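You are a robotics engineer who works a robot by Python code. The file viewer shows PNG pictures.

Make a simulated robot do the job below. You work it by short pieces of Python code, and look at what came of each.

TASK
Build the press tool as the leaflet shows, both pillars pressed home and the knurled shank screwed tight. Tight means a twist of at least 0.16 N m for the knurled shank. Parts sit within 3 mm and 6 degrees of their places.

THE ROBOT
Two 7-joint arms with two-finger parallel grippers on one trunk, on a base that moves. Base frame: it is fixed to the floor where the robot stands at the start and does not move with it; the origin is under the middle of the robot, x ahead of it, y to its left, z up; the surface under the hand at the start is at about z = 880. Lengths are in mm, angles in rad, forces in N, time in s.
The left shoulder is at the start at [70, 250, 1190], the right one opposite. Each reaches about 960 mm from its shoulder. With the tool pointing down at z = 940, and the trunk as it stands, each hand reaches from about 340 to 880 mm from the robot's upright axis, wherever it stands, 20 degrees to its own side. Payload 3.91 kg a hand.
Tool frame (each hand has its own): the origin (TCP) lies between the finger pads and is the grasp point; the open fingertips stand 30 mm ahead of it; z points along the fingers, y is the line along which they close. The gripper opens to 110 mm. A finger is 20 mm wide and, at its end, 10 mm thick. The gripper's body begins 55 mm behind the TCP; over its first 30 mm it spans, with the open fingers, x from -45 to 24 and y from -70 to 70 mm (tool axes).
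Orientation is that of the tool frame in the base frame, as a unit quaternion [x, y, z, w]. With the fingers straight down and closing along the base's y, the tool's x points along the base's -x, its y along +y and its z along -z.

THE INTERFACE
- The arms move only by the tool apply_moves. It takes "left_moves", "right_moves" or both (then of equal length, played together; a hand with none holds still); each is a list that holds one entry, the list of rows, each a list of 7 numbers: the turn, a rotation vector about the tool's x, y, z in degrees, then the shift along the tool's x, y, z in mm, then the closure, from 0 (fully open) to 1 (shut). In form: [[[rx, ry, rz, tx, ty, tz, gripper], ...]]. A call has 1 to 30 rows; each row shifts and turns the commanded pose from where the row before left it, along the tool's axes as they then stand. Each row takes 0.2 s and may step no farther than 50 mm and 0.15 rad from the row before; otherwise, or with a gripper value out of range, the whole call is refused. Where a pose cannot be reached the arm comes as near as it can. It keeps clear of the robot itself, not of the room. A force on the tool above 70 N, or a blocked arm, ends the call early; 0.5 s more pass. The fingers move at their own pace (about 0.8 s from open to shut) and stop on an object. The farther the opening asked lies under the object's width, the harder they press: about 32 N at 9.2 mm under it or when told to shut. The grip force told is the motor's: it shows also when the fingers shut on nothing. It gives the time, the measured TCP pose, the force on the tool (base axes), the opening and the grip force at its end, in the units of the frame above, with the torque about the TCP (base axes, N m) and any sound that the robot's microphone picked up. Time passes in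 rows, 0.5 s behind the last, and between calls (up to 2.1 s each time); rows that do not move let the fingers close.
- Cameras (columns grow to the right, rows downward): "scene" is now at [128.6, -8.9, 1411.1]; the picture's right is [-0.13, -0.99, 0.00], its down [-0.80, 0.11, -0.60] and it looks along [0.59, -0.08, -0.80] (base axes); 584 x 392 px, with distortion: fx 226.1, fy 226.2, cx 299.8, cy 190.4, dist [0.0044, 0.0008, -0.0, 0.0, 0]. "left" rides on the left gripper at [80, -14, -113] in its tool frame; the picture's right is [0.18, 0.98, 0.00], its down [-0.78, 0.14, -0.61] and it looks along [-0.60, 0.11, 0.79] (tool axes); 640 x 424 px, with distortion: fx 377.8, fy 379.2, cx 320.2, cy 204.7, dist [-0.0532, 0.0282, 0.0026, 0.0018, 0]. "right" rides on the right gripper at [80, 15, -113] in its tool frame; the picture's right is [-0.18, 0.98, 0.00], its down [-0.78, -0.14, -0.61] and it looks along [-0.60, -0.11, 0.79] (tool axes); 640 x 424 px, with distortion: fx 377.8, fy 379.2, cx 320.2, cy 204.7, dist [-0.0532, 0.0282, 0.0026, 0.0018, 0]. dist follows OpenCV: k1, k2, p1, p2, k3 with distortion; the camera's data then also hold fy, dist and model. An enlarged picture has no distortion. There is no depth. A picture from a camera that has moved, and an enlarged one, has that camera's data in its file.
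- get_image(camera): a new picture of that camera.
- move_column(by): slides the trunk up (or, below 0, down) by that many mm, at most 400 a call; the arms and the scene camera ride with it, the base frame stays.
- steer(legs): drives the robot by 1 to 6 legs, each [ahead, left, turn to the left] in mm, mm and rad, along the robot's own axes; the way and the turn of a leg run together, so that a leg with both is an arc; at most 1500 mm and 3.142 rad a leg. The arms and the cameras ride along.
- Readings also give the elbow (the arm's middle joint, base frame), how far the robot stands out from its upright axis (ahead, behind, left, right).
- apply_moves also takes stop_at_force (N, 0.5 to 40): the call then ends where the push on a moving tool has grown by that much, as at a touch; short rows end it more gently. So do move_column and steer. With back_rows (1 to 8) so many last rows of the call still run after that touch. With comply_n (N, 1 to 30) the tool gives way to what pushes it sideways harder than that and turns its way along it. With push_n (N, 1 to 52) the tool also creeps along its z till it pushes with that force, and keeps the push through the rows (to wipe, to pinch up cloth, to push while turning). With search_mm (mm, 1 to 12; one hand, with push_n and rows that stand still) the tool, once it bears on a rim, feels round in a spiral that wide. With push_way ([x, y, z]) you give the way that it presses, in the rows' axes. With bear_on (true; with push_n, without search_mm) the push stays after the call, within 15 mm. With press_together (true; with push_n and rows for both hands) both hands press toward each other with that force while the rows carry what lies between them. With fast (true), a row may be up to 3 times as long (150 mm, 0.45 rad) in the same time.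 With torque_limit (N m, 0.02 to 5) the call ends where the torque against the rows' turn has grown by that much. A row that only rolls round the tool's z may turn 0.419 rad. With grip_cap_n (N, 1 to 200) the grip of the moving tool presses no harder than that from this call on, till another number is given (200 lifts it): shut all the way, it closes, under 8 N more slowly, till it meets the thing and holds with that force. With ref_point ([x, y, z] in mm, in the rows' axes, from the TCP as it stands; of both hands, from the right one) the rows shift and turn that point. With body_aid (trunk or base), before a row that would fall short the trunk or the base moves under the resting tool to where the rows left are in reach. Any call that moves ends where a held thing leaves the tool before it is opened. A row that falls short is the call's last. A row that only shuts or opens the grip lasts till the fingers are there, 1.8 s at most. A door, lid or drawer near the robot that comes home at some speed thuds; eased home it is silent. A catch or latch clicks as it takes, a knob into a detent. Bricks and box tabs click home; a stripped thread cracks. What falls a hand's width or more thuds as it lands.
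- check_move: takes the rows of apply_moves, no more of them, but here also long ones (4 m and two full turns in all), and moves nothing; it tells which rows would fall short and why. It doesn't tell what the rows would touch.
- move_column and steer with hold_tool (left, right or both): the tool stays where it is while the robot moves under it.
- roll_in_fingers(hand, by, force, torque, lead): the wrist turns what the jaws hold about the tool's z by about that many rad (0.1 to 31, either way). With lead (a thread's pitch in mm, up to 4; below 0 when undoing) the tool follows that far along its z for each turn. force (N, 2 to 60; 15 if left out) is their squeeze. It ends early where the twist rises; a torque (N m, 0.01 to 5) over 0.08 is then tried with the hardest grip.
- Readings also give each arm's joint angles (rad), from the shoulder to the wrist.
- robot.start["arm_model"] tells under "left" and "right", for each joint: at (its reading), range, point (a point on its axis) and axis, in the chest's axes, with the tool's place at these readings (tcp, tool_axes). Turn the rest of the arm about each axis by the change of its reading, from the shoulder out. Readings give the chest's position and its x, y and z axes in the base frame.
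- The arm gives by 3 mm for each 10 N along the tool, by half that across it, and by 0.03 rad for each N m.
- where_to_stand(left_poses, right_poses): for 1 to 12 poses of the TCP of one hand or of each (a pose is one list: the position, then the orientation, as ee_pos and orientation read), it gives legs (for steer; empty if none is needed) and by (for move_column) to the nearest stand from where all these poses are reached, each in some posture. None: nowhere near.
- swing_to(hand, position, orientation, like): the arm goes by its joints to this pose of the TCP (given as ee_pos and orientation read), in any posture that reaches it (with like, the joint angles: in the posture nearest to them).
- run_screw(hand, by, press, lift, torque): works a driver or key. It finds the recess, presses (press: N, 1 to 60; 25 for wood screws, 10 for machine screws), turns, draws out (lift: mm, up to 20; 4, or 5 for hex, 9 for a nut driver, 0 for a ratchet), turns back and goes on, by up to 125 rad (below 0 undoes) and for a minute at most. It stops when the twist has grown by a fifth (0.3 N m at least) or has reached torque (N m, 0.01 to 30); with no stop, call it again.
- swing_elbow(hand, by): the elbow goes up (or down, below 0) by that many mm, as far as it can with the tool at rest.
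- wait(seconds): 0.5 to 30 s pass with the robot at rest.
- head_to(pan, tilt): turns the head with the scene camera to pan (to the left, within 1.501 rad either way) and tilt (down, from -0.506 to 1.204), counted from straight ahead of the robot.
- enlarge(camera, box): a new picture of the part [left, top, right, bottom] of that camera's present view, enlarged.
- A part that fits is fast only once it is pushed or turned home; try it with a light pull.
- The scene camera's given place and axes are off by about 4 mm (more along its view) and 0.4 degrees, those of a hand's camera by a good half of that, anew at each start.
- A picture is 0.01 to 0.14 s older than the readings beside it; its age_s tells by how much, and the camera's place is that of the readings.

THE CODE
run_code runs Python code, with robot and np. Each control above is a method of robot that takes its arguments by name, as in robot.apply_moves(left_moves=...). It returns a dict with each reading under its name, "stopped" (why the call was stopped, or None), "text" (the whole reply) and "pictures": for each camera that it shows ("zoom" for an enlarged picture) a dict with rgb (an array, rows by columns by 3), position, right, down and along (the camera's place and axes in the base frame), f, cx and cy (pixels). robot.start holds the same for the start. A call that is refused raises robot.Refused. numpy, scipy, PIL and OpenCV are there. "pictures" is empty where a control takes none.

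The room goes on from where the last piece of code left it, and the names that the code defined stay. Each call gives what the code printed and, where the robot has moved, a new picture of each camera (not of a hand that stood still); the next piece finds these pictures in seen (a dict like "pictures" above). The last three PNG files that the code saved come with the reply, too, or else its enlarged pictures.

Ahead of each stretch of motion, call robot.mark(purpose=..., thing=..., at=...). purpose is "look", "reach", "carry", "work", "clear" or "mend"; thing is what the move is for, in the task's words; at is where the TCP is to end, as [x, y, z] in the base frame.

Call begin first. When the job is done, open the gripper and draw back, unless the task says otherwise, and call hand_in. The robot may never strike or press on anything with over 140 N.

Request:
begin()

```text
The code runs in /workdir/runs/start0.
t: 0.0
left_ee_pos: [463.6, 335.7, 1165.4]
left_orientation: [0.0, 1.0, 0.0, 0.001]
left_ft_force: [0.4, -0.3, 0.3]
left_torque: [-0.02, -0.03, -0.04]
left_opening: 110.1
left_finger_force: 0.0
left_joint angles: [-0.304, 2.279, 0.449, 2.059, 2.197, -1.312, 0.677]
left_elbow: [165.5, 548.6, 1440.5]
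right_ee_pos: [489.2, -108.8, 1194.2]
right_orientation: [0.0, 1.0, 0.0, 0.0]
right_ft_force: [0.8, 0.7, -0.5]
right_torque: [0.02, 0.0, 0.03]
right_opening: 109.9
right_finger_force: 0.0
right_joint angles: [1.852, 0.59, -1.372, 1.902, -1.227, 1.82, -1.761]
right_elbow: [399.7, -455.2, 1289.6]
trunk travel left (down, up): [-625.0, 315.0]
robot x, y, heading: [0.2, -4.2, 0.002]
stands out: [535.0, 290.0, 637.0, 529.0]
chest position: [4.5, 0.6, 1189.5]
chest axes: [[1.0, 0.0, -0.0033], [0.0, 1.0, -0.0007], [0.0033, 0.0007, 1.0]]
head pan, tilt: [-0.133, 0.93]
at 0 s; pictures: scene, right, left
```

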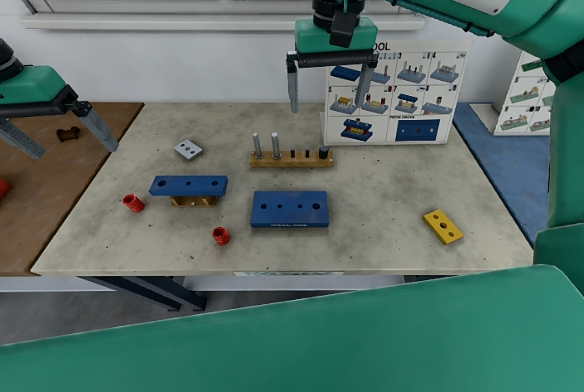

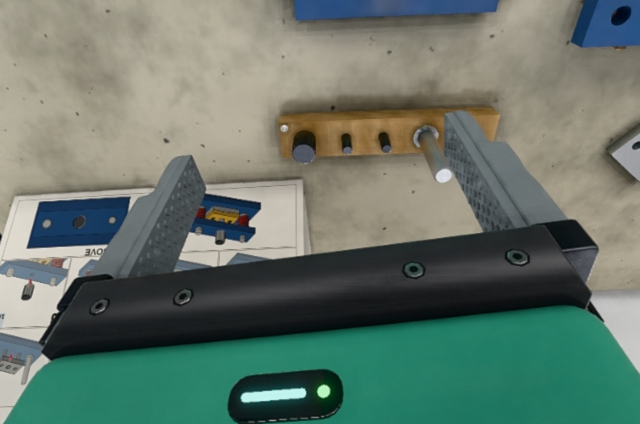

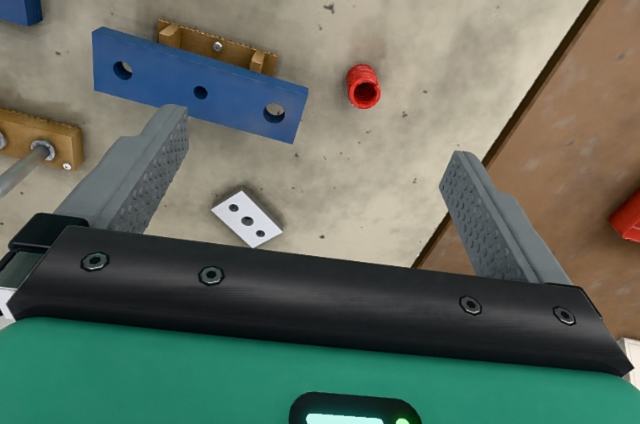

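```python
from PIL import Image
import cv2
print(robot.start.keys())
for k,v in robot.start['pictures'].items():
    print(k, {a:(b if a!='rgb' else b.shape) for a,b in v.items()})
def save(p,name):
    Image.fromarray(p['rgb']).save(name)
r=robot.enlarge(camera='scene',box=[315,35,475,150]); 
print(r['text'])
z=r['pictures']['zoom']; print({a:(b if a!='rgb' else b.shape) for a,b in z.items()})
save(z,'leaf.png')
r=robot.enlarge(camera='scene',box=[110,120,345,260]); save(r['pictures']['zoom'],'parts.png')
```

```text
dict_keys(['stopped', 'text', 't', 'left_ee_pos', 'left_orientation', 'left_ft_force', 'left_torque', 'left_opening', 'left_finger_force', 'left_joint angles', 'left_elbow', 'right_ee_pos', 'right_orientation', 'right_ft_force', 'right_torque', 'right_opening', 'right_finger_force', 'right_joint angles', 'right_elbow', 'trunk travel left (down, up)', 'robot x, y, heading', 'stands out', 'chest position', 'chest axes', 'head pan, tilt', 'pictures', 'arm_model'])
scene {'position': array([ 128.6,   -8.9, 1411.1]), 'right': array([-0.1324, -0.9912,  0.0011]), 'down': array([-0.7964,  0.1058, -0.5955]), 'along': array([ 0.5901, -0.0797, -0.8034]), 'f': 226.1, 'cx': 299.8, 'cy': 190.4, 'fy': 226.2, 'dist': array([ 0.0044,  0.0008, -0.    ,  0.    ,  0.    ]), 'model': 'radial', 'age_s': 0.04, 'rgb': (392, 584, 3)}
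right {'position': array([ 409.4,  -92.6, 1309.8]), 'right': array([ 0.1795,  0.9838, -0.0013]), 'down': array([ 0.7767, -0.141 ,  0.6138]), 'along': array([ 0.6037, -0.1112, -0.7895]), 'f': 377.8, 'cx': 320.2, 'cy': 204.7, 'fy': 379.2, 'dist': array([-0.0532,  0.0282,  0.0026,  0.0018,  0.    ]), 'model': 'radial', 'age_s': 0.039, 'rgb': (424, 640, 3)}
left {'position': array([ 382.7,  321.5, 1278.6]), 'right': array([-0.1765,  0.9843, -0.0013]), 'down': array([0.7765, 0.14  , 0.6144]), 'along': array([ 0.605 ,  0.1073, -0.789 ]), 'f': 377.8, 'cx': 320.2, 'cy': 204.7, 'fy': 379.2, 'dist': array([-0.0532,  0.0282,  0.0026,  0.0018,  0.    ]), 'model': 'radial', 'age_s': 0.036, 'rgb': (424, 640, 3)}
3.41 times; it has an f, cx and cy of its own
{'position': array([ 128.6,   -8.9, 1411.1]), 'right': array([-0.1324, -0.9912,  0.0011]), 'down': array([-0.7964,  0.1058, -0.5955]), 'along': array([ 0.5901, -0.0797, -0.8034]), 'f': 771.1, 'cx': -31.7, 'cy': 528.5, 'age_s': 0.04, 'rgb': (391, 584, 3)}
at 0 s; pictures: leaf.png, parts.png
```

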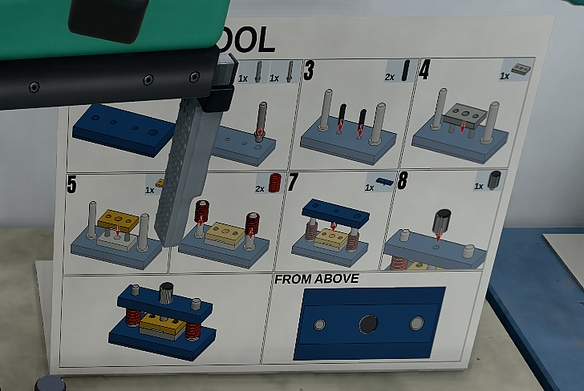

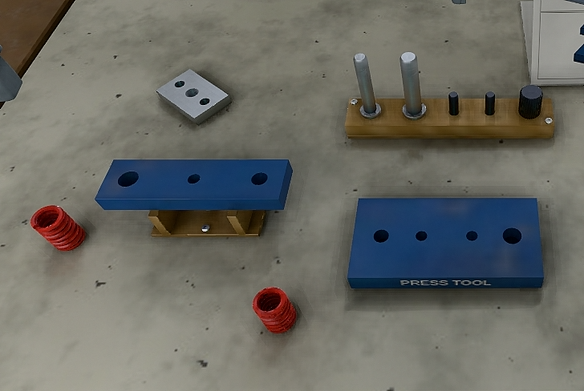

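```python
def zoom(cam,box,name,scale=1):
    r=robot.enlarge(camera=cam,box=box); z=r['pictures']['zoom']
    im=Image.fromarray(z['rgb'])
    if scale!=1: im=im.resize((int(im.width*scale),int(im.height*scale)),Image.LANCZOS)
    im.save(name); return z
z1=zoom('scene',[325,45,400,95],'l1.png',2)
z2=zoom('scene',[390,45,465,95],'l2.png',2)
z3=zoom('scene',[325,80,400,145],'l3.png',2)
```

```text
at 0 s; pictures: l1.png, l2.png, l3.png
```

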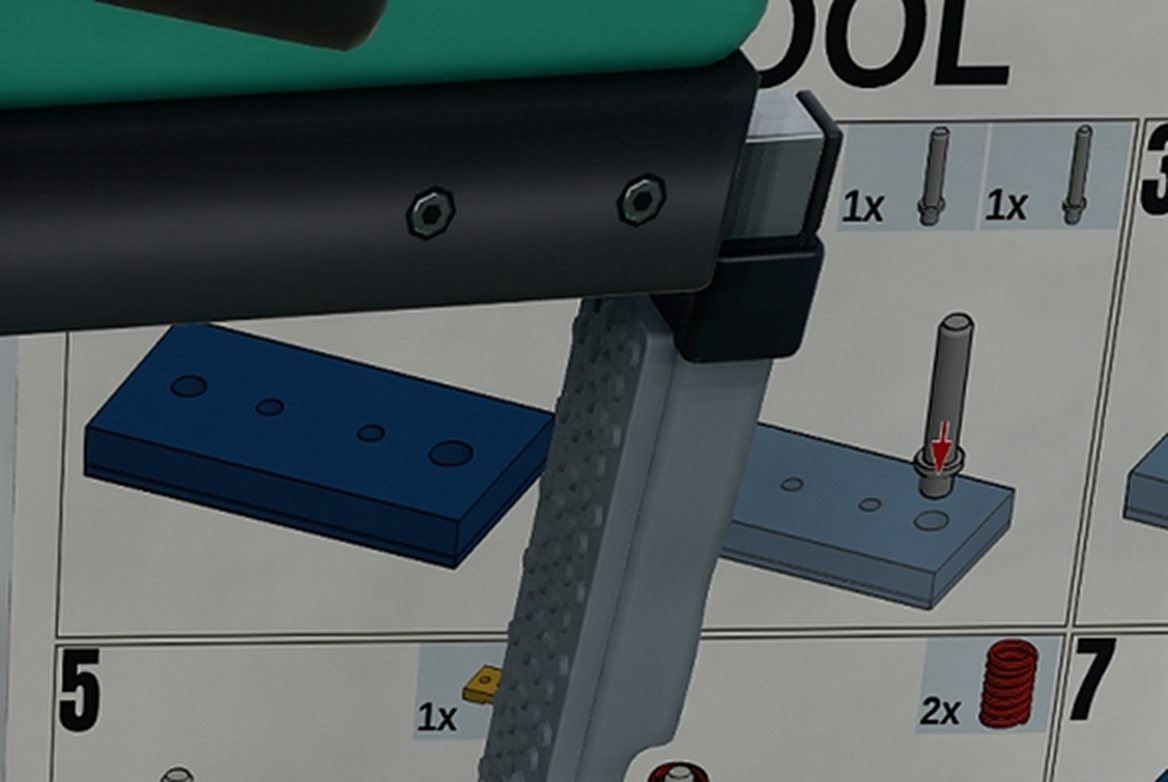

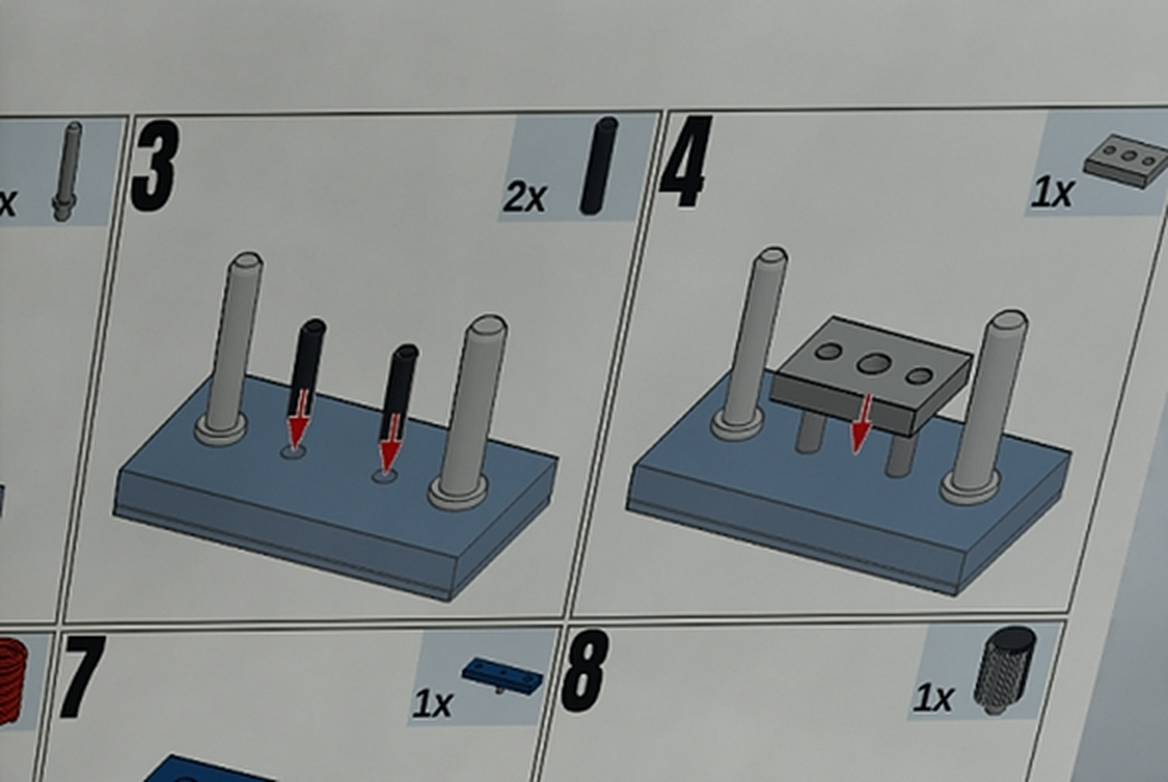

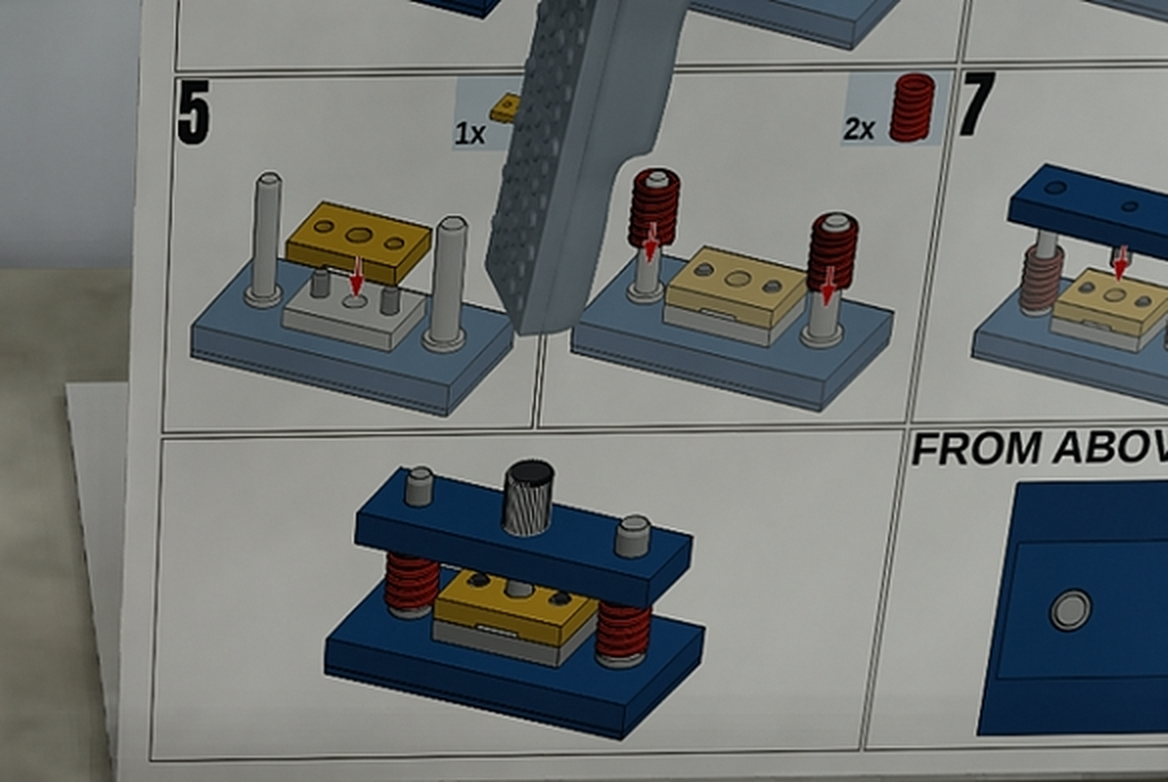

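```python
z1=zoom('scene',[385,80,465,145],'l1.png',2)
z2=zoom('right',[0,175,160,320],'l2.png',2)
z3=zoom('right',[170,175,320,280],'l3.png',2)
```

```text
at 0 s; pictures: l1.png, l2.png, l3.png
```

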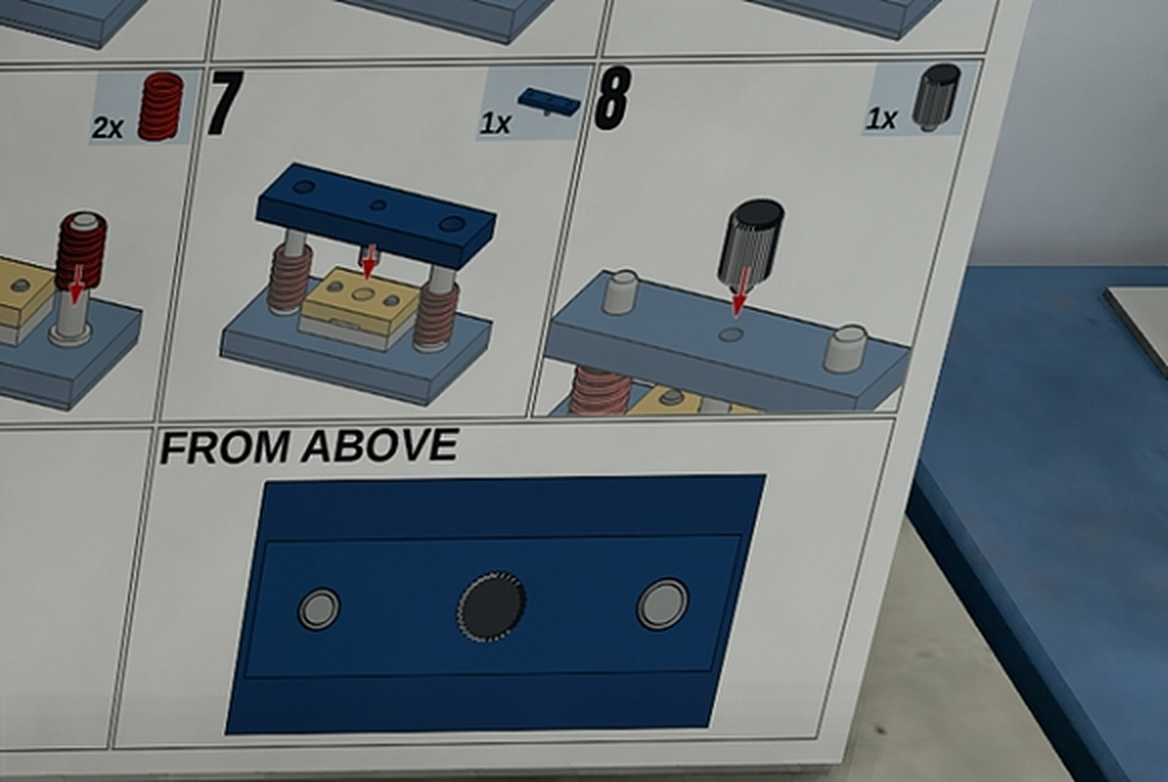

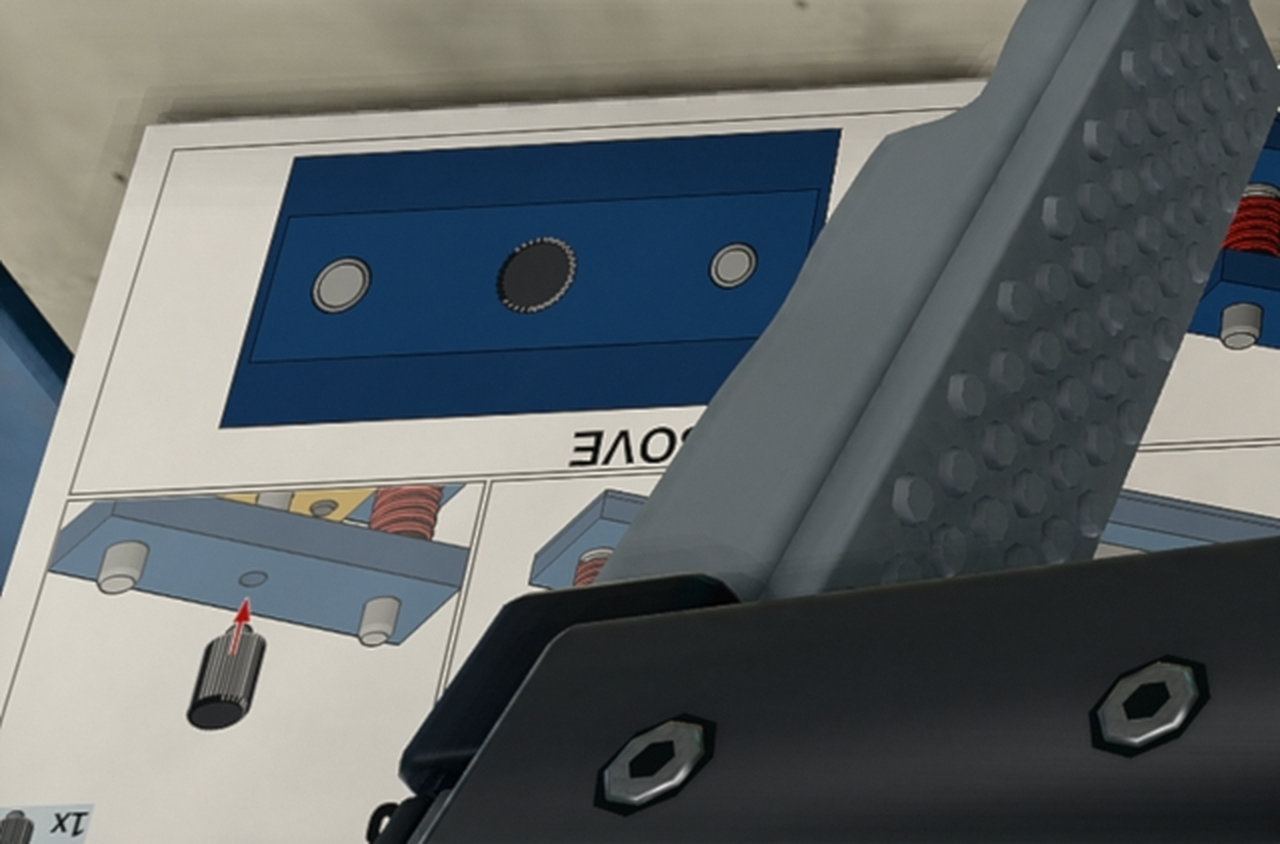

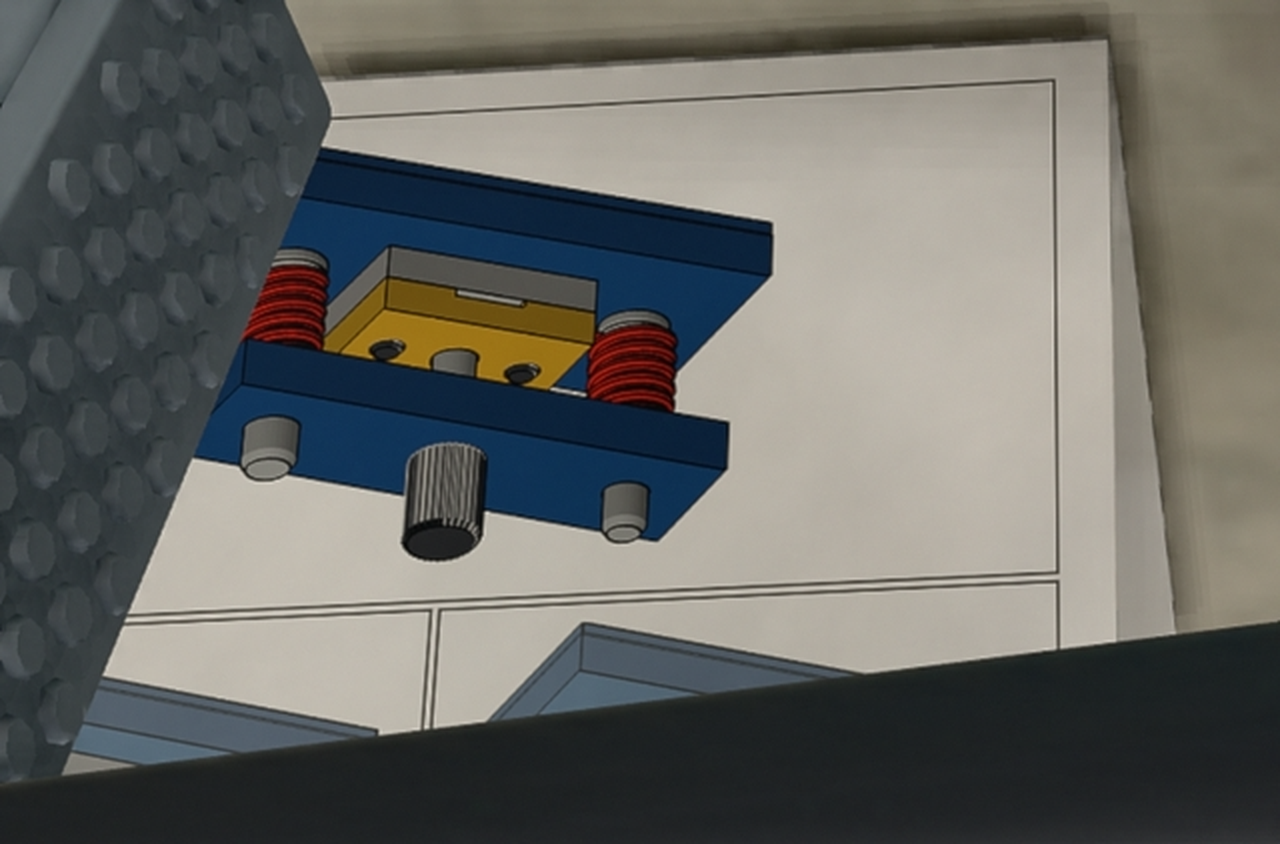

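```python
zs_rack=zoom('scene',[243,120,340,185],'l1.png',2)
zs_base=zoom('scene',[240,175,337,240],'l2.png',2)
zs_top=zoom('scene',[140,160,237,225],'l3.png',2)
```

```text
at 0 s; pictures: l1.png, l2.png, l3.png
```

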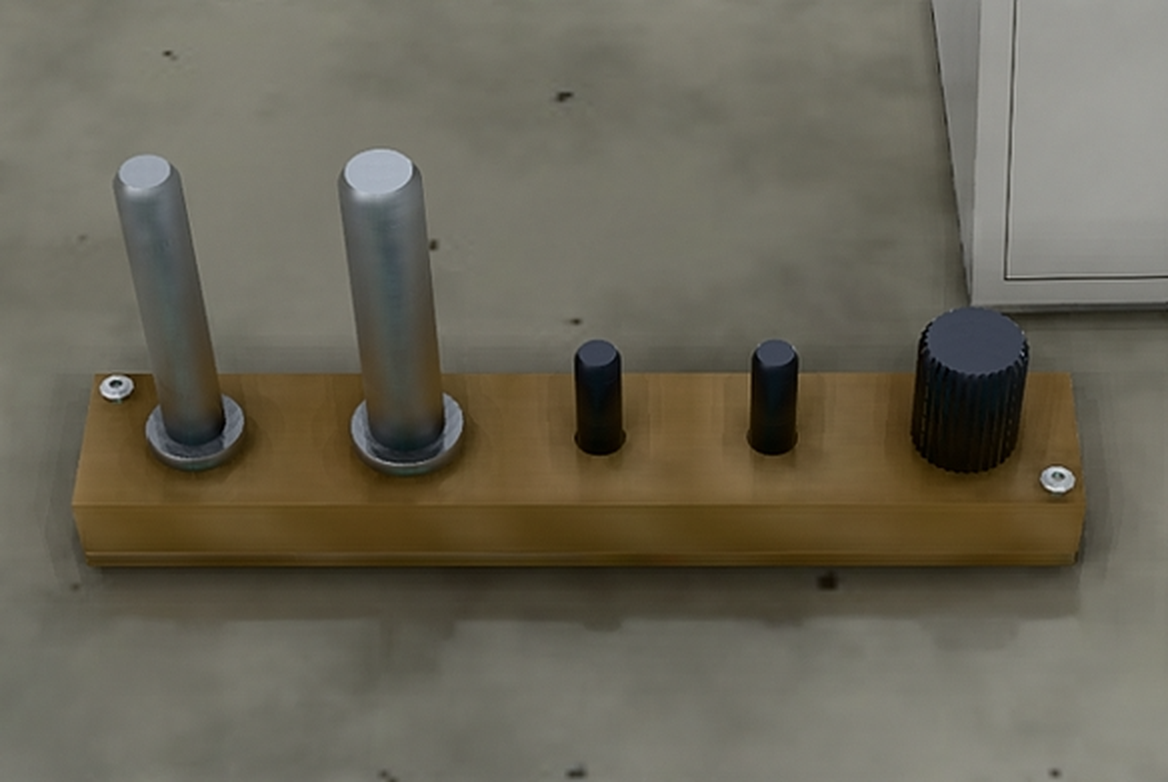

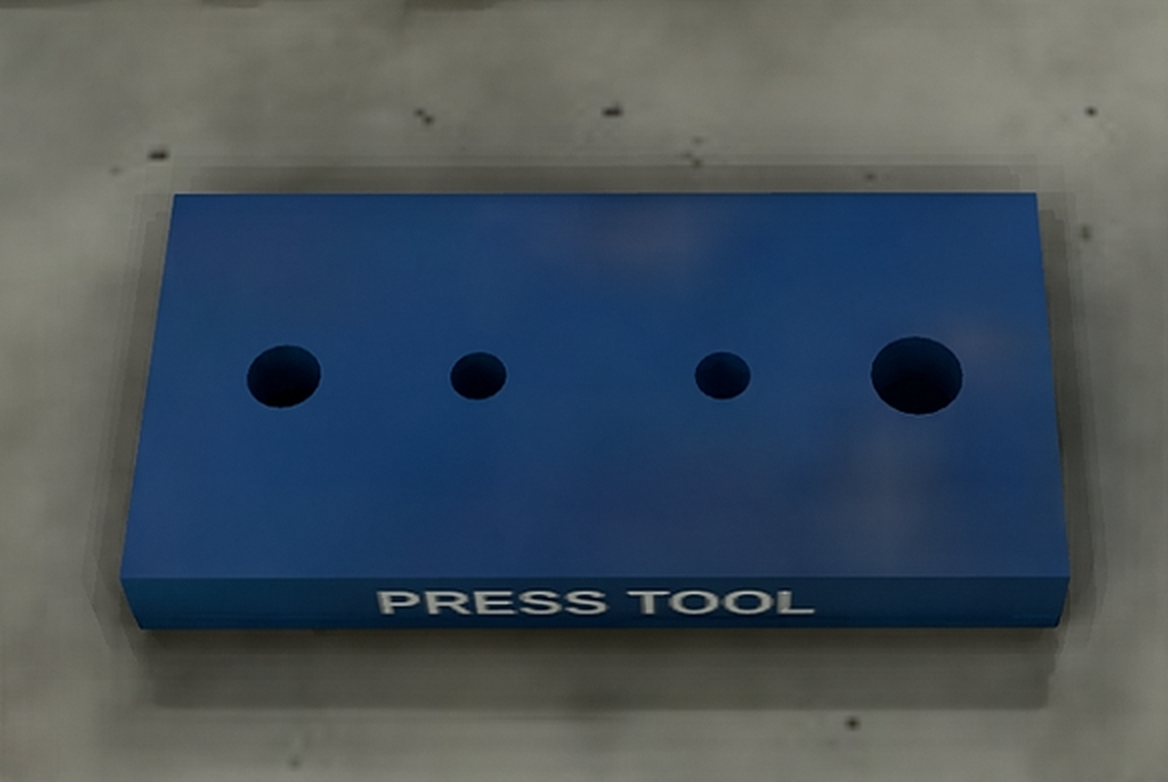

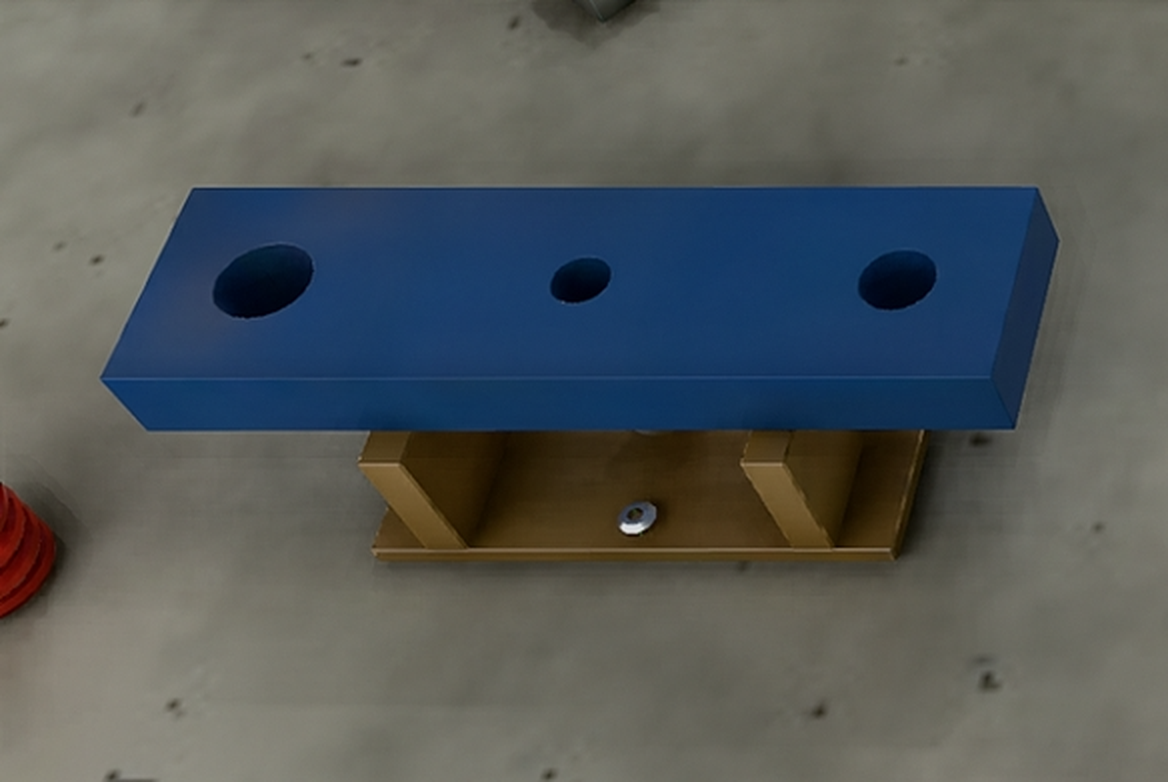

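```python
zs_yel=zoom('scene',[400,195,490,255],'l1.png',2)
zs_die=zoom('scene',[150,120,240,180],'l2.png',2)
zs_spr=zoom('scene',[115,180,245,267],'l3.png',2)
```

```text
at 0 s; pictures: l1.png, l2.png, l3.png
```

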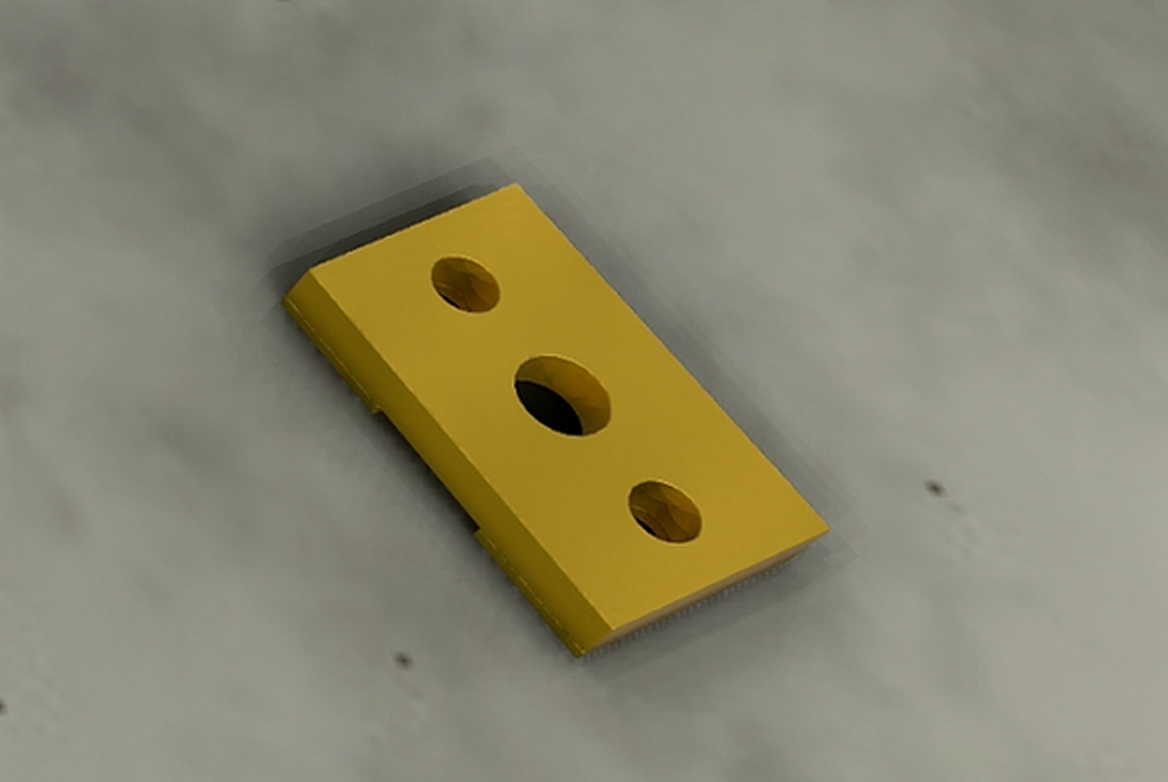

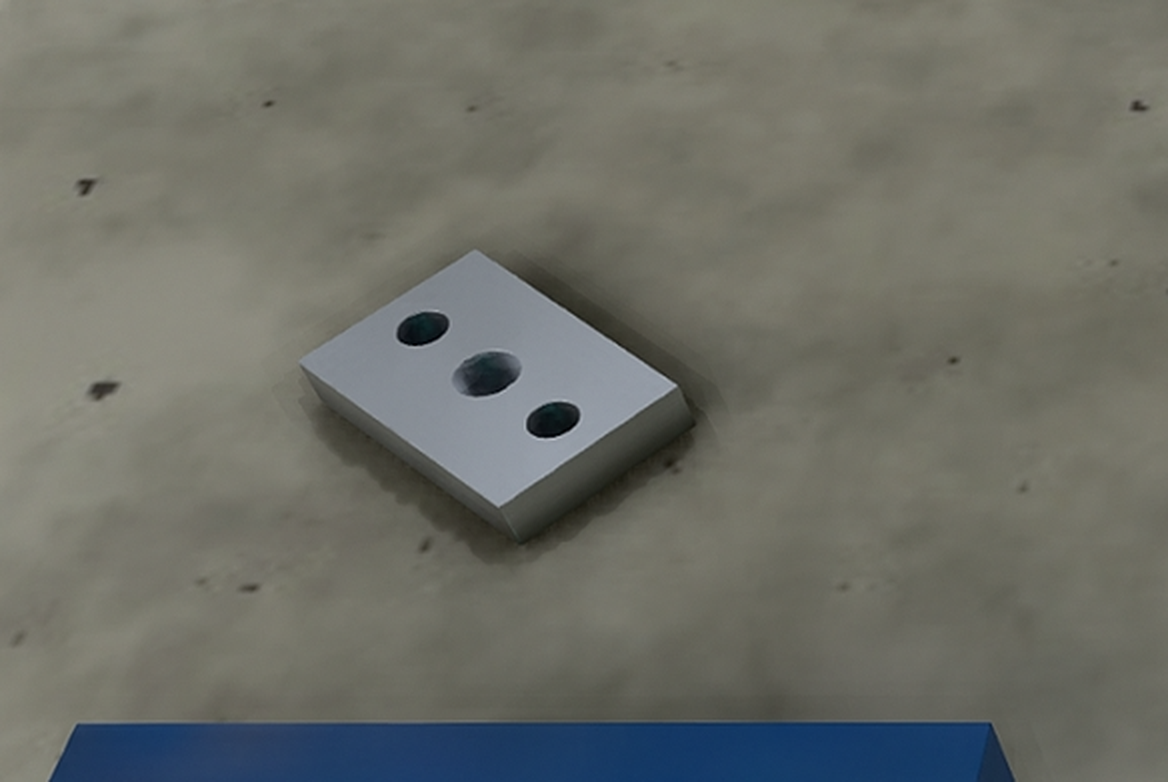

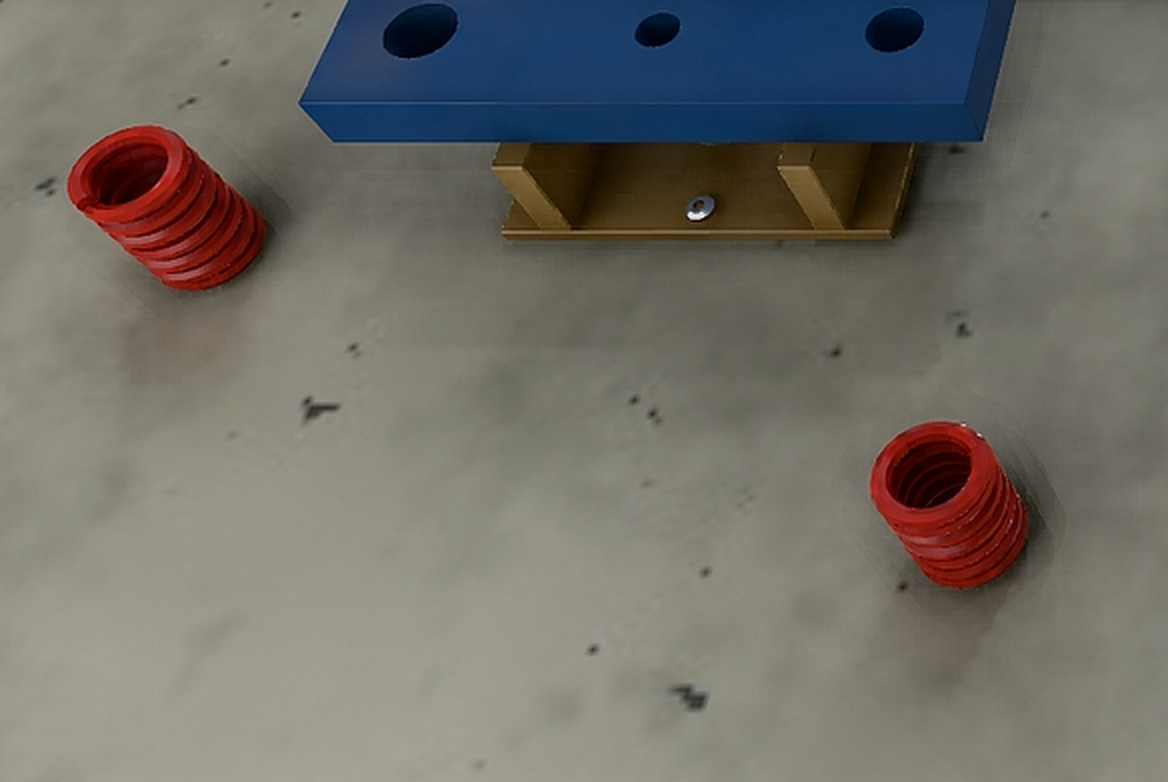

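```python
zr_rack=zoom('right',[270,70,510,229],'l1.png',2)
zl_top=zoom('left',[80,0,320,159],'l2.png',2)
zl_die=zoom('left',[190,170,310,250],'l3.png',2)
```

```text
at 0 s; pictures: l1.png, l2.png, l3.png
```

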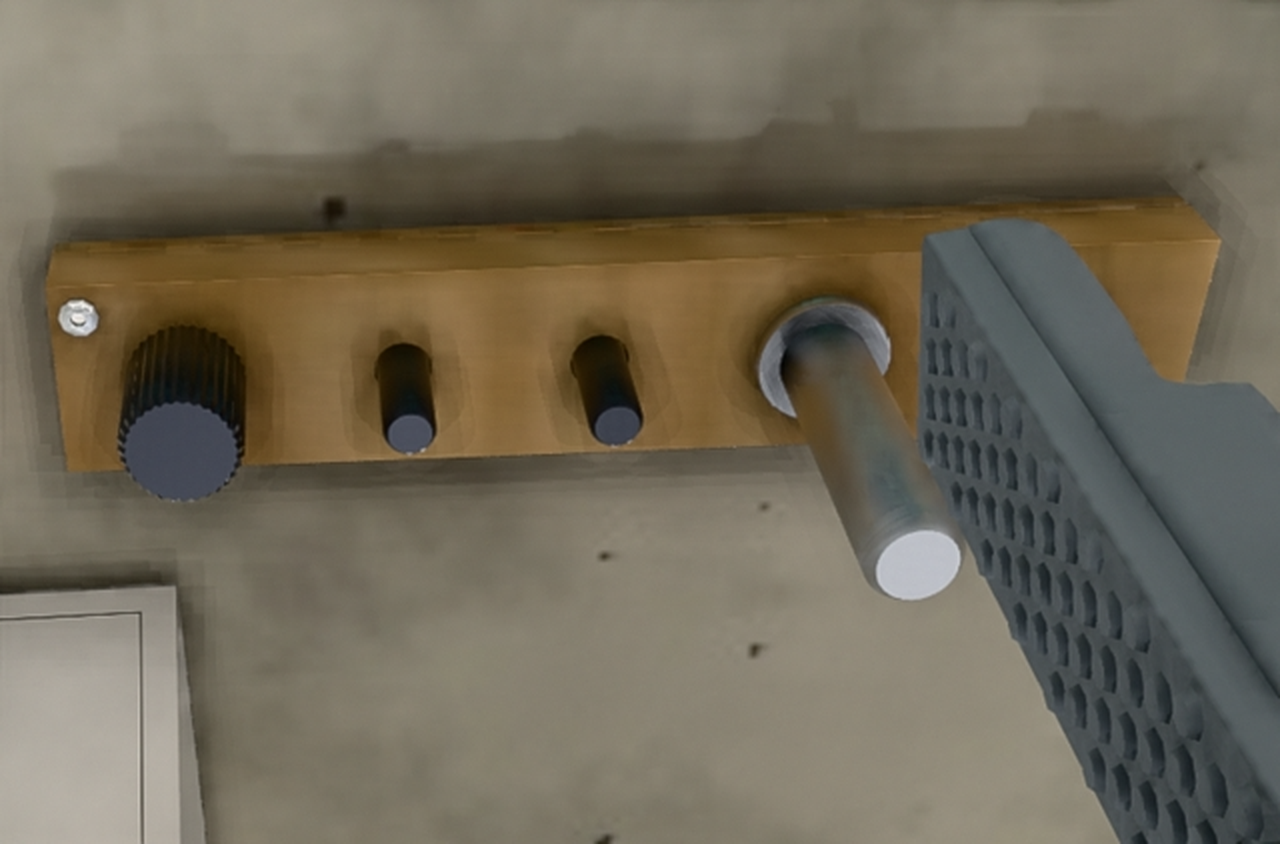

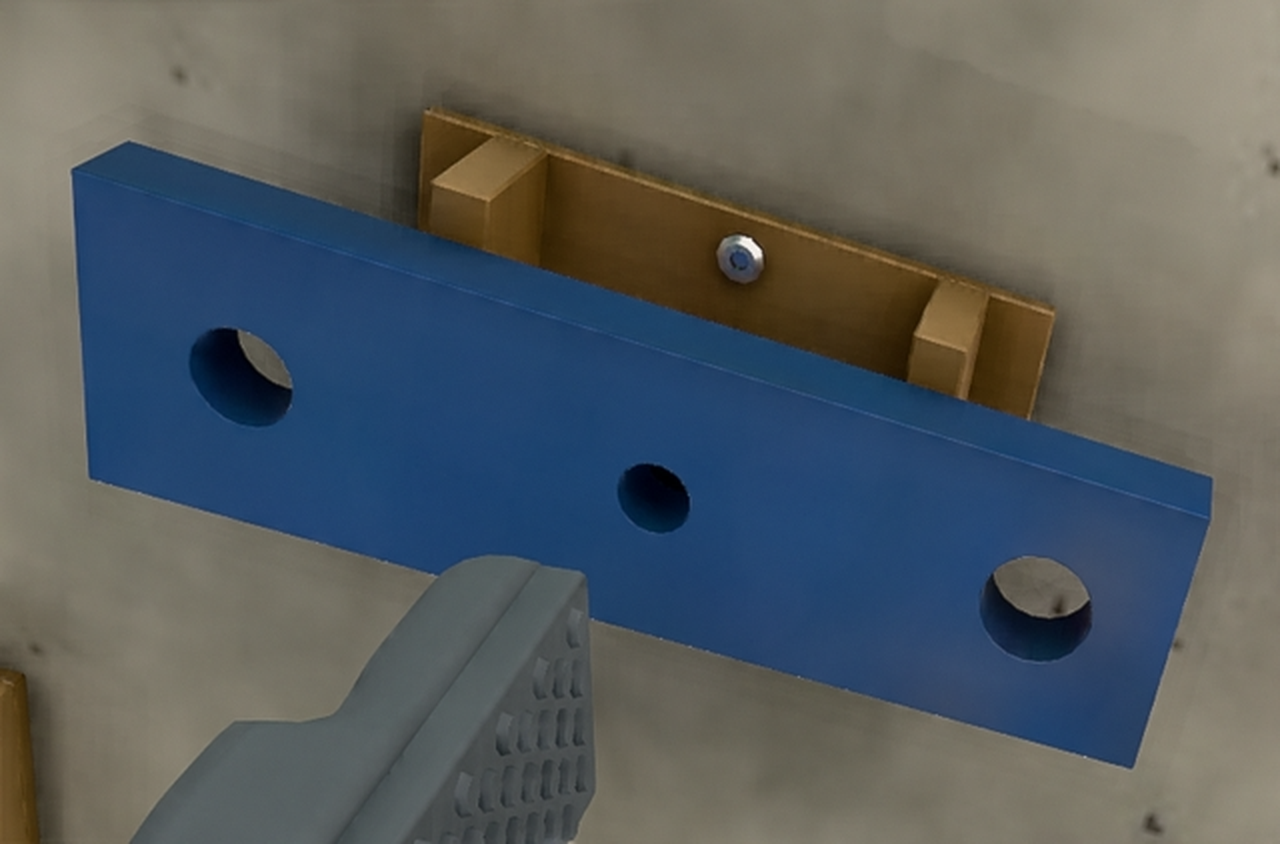

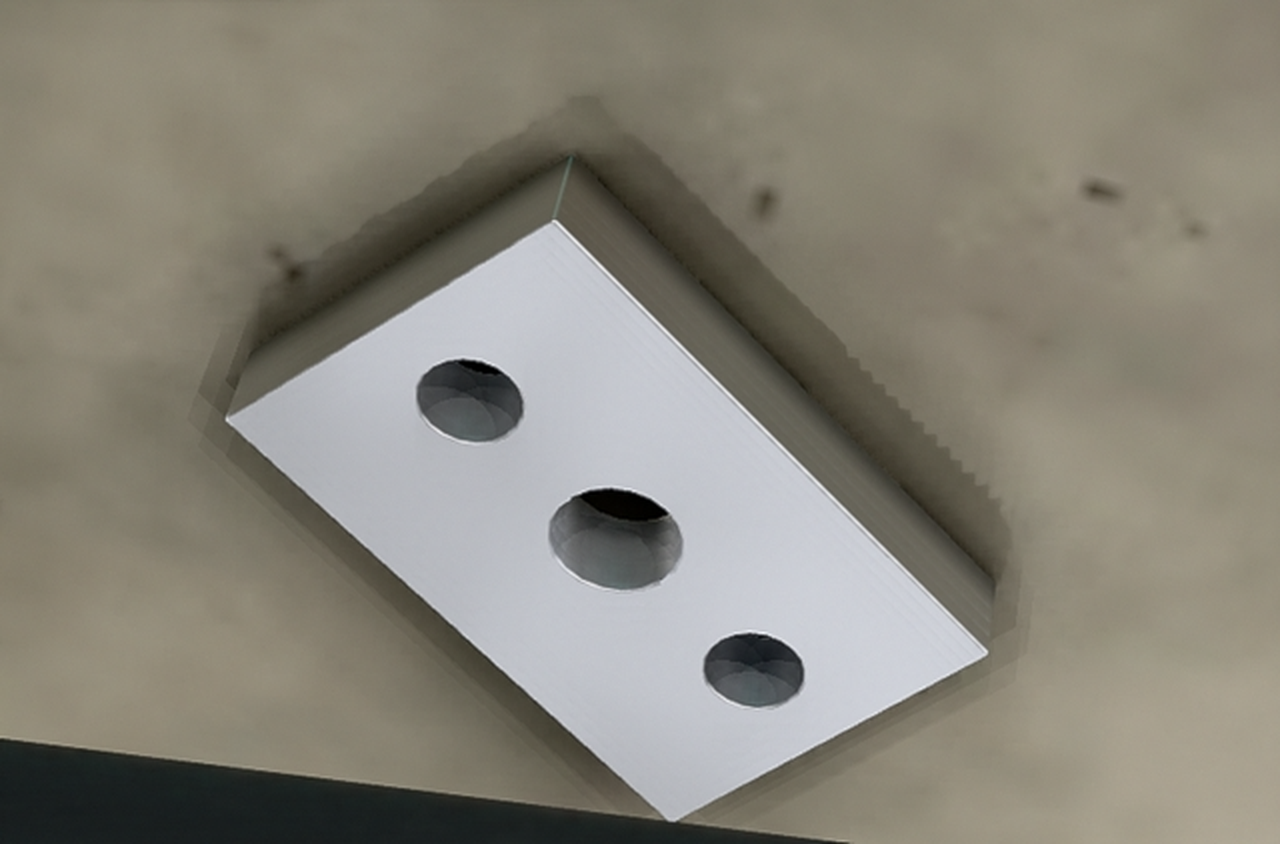

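```python
from scipy.spatial.transform import Rotation as Rot
from scipy.optimize import least_squares
np.set_printoptions(precision=2,suppress=True,linewidth=160)
def ray(z,u,v,s=2):
    u=(u+0.5)/s-0.5; v=(v+0.5)/s-0.5
    if 'dist' in z:
        K=np.array([[z['f'],0,z['cx']],[0,z['fy'],z['cy']],[0,0,1]])
        x,y=cv2.undistortPoints(np.array([[[u,v]]],float),K,np.array(z['dist']))[0,0]
    else:
        x=(u-z['cx'])/z['f']; y=(v-z['cy'])/z['f']
    d=z['along']+x*z['right']+y*z['down']
    return np.array(z['position'],float),d/np.linalg.norm(d)
def onz(z,u,v,h,s=2):
    o,d=ray(z,u,v,s); return o+d*(h-o[2])/d[2]
def tri(*rays):
    A=np.zeros((3,3));b=np.zeros(3)
    for o,d in rays:
        M=np.eye(3)-np.outer(d,d);A+=M;b+=M@o
    p=np.linalg.solve(A,b)
    return p,[round(float(np.linalg.norm(np.cross(p-o,d))),2) for o,d in rays]
def proj(z,P,s=2):
    q=np.array(P,float)-z['position']; w=q@z['along']
    x=q@z['right']/w;y=q@z['down']/w
    u=z['cx']+z['f']*x; v=z['cy']+z['f']*y
    return np.array([(u+0.5)*s-0.5,(v+0.5)*s-0.5])
print('thick top',tri(ray(zs_rack,379,172),ray(zr_rack,918,565)))
print('dowel L top',tri(ray(zs_rack,598,353),ray(zr_rack,616,425)))
print('dowel R top',tri(ray(zs_rack,776,353),ray(zr_rack,410,433)))
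print('shank top',tri(ray(zs_rack,973,341),ray(zr_rack,181,451)))
print('rack screw',tri(ray(zs_rack,1057,478),ray(zr_rack,78,318)))
print('rack corner FL',tri(ray(zs_rack,73,505),ray(zr_rack,1221,240)))
print('rack corner FR',tri(ray(zs_rack,1086,504),ray(zr_rack,47,288)))
print('rack corner BR',tri(ray(zs_rack,1072,374),ray(zr_rack,68,471)))
print('rack corner FL bottom',tri(ray(zs_rack,88,566),ray(zr_rack,1168,185)))
for n,a,b in [('top FL',(101,378),(1210,519)),('top FR',(991,377),(73,170)),('top BR',(1037,187),(90,478)),('top BL',(193,188),(1133,768)),('big',(263,280),(1036,609)),('mid',(580,280),(653,498)),('small',(897,280),(241,377)),('FL bot',(147,430),(1212,478)),('FR bot',(1016,428),(129,141)),('stand screw',(637,517),(740,259)),('stand FL',(374,560),(1055,310))]:
    print(n,tri(ray(zs_top,*a),ray(zl_top,*b)))
for n,a,b in [('die near',(500,506),(555,220)),('die right',(678,385),(227,418)),('die far',(476,250),(672,822)),('die left',(300,362),(988,653)),('h1',(553,419),(470,401)),('hm',(487,373),(615,539)),('h2',(423,328),(754,670)),('near bot',(519,542),(572,156))]:
    print(n,tri(ray(zs_die,*a),ray(zl_die,*b)))
```

```text
thick top (array([638.61,  -6.97, 993.06]), [1.65, 1.65])
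dowel L top (array([629.68, -56.32, 938.62]), [1.69, 1.69])
dowel R top (array([622.51, -99.89, 940.29]), [1.43, 1.43])
shank top (array([ 614.74, -147.75,  945.91]), [1.43, 1.43])
rack screw (array([ 595.43, -167.99,  914.99]), [1.22, 1.22])
rack corner FL (array([627.32,  79.71, 904.99]), [1.49, 1.49])
rack corner FR (array([ 588.66, -173.92,  911.83]), [0.83, 0.83])
rack corner BR (array([ 633.35, -180.08,  913.41]), [0.89, 0.89])
rack corner FL bottom (array([624.38,  77.76, 883.35]), [3.67, 3.67])
top FL (array([519.92, 332.17, 940.51]), [2.42, 2.42])
top FR (array([493.43, 142.4 , 943.08]), [1.97, 1.97])
top BR (array([545.98, 135.55, 943.29]), [1.66, 1.66])
top BL (array([573.01, 325.41, 940.13]), [2.2, 2.2])
big (array([542.4 , 303.09, 941.34]), [2.25, 2.25])
mid (array([532.68, 233.56, 942.32]), [1.96, 1.96])
small (array([522.93, 164.43, 943.18]), [1.83, 1.83])
FL bot (array([519.33, 331.91, 922.02]), [2.44, 2.44])
FR bot (array([493.41, 142.32, 923.9 ]), [2.22, 2.22])
stand screw (array([504.97, 237.09, 890.09]), [2.36, 2.36])
stand FL (array([505.13, 297.42, 884.63]), [2.12, 2.12])
die near (array([674.26, 271.91, 895.47]), [1.89, 1.89])
die right (array([711.07, 233.76, 896.25]), [1.75, 1.75])
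die far (array([771.61, 292.68, 895.22]), [1.42, 1.42])
die left (array([735.14, 330.89, 893.86]), [1.62, 1.62])
h1 (array([703.1 , 263.19, 896.03]), [1.66, 1.66])
hm (array([722.41, 282.11, 895.9 ]), [1.62, 1.62])
h2 (array([742.2 , 301.22, 895.36]), [1.64, 1.64])
near bot (array([673.42, 271.86, 883.61]), [2.06, 2.06])
at 0 s; pictures: none, as the robot has not moved
```

```python
import json
am=robot.start['arm_model']
for h in ['left','right']:
    print(h, json.dumps(am[h],default=lambda o:np.array(o).tolist())[:1800])
S=robot.start
print(S['right_ee_pos'],S['right_orientation'],S['left_orientation'])
for n,p in [('base FL',(121,578)),('FR',(1070,576)),('BR',(1036,193)),('BL',(175,195)),('hL',(284,376)),('dL',(478,376)),('dR',(722,375)),('hR',(916,375))]:
    print(n,onz(zs_base,*p,905))
print(onz(zs_base,142,629,882),onz(zs_base,1058,627,882))
zr_base=zoom('right',[280,0,520,159],'l1.png',2)
zr_top=zoom('right',[480,0,640,190],'l2.png',2)
zl_rack=zoom('left',[0,0,160,200],'l3.png',2)
```

```text
left {"at": [-0.30404, 2.27957, 0.44838, 2.06001, 2.19772, -1.31319, 0.67736], "range": [[-1.15192, 2.96706], [-0.40143, 2.56563], [-2.56563, 2.56563], [0.03491, 2.51327], [-2.86234, 2.86234], [-2.00713, 2.00713], [-3.00197, 3.00197]], "point": [[66.0, 173.6, 0.7], [66.0, 249.2, 0.7], [89.2, 340.3, 75.4], [162.3, 547.1, 250.5], [264.1, 486.1, 232.3], [454.1, 333.7, 169.2], [454.5, 333.8, 114.2]], "axis": [[0.0, -1.0, -0.0007], [0.9551, 0.0002, -0.2962], [-0.1928, -0.7588, -0.6222], [0.2114, 0.5871, -0.7815], [-0.7552, 0.6057, 0.2507], [-0.6265, -0.7794, -0.0043], [-0.0059, -0.0007, 1.0]], "slides": [false, false, false, false, false, false, false], "tcp": [455.3, 333.9, -20.8], "tool_axes": [[-1.0, -0.0002, -0.0059], [-0.0002, 1.0, 0.0007], [0.0059, 0.0007, -1.0]]}
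right {"at": [1.85214, 0.58992, -1.37165, 1.90293, -1.22644, 1.82038, -1.76086], "range": [[-1.15192, 2.96706], [-0.40143, 2.56563], [-2.56563, 2.56563], [0.03491, 2.51327], [-2.86234, 2.86234], [-2.00713, 2.00713], [-3.00197, 3.00197]], "point": [[66.0, -175.2, 0.4], [66.0, -250.8, 0.4], [161.7, -317.5, 28.3], [394.4, -457.1, 100.5], [434.1, -349.6, 136.6], [480.0, -110.3, 199.1], [480.3, -110.3, 144.1]], "axis": [[0.0, -1.0, -0.0007], [0.2808, 0.0006, -0.9598], [0.7976, -0.5564, 0.233], [-0.3809, -0.1649, 0.9098], [0.1822, 0.9513, 0.2487], [-0.9819, 0.1896, -0.0056], [0.0058, 0.0007, -1.0]], "slides": [false, false, false, false, false, false, false], "tcp": [481.1, -110.2, 9.1], "tool_axes": [[-1.0, 0.0007, -0.0058], [0.0007, 1.0, 0.0007], [0.0058, 0.0007, -1.0]]}
[489.2, -108.8, 1194.2] [0.0, 1.0, 0.0, 0.0] [0.0, 1.0, 0.0, 0.001]
base FL [415.73  78.5  905.  ]
FR [ 390.07 -118.07  905.  ]
BR [ 488.67 -131.    905.  ]
BL [514.24  65.91 905.  ]
hL [461.36  42.88 905.  ]
dL [455.74   0.62 905.  ]
dR [448.94 -52.57 905.  ]
hR [443.32 -94.86 905.  ]
[415.71  78.02 882.  ] [ 390.14 -117.89  882.  ]
at 0 s; pictures: l1.png, l2.png, l3.png
```

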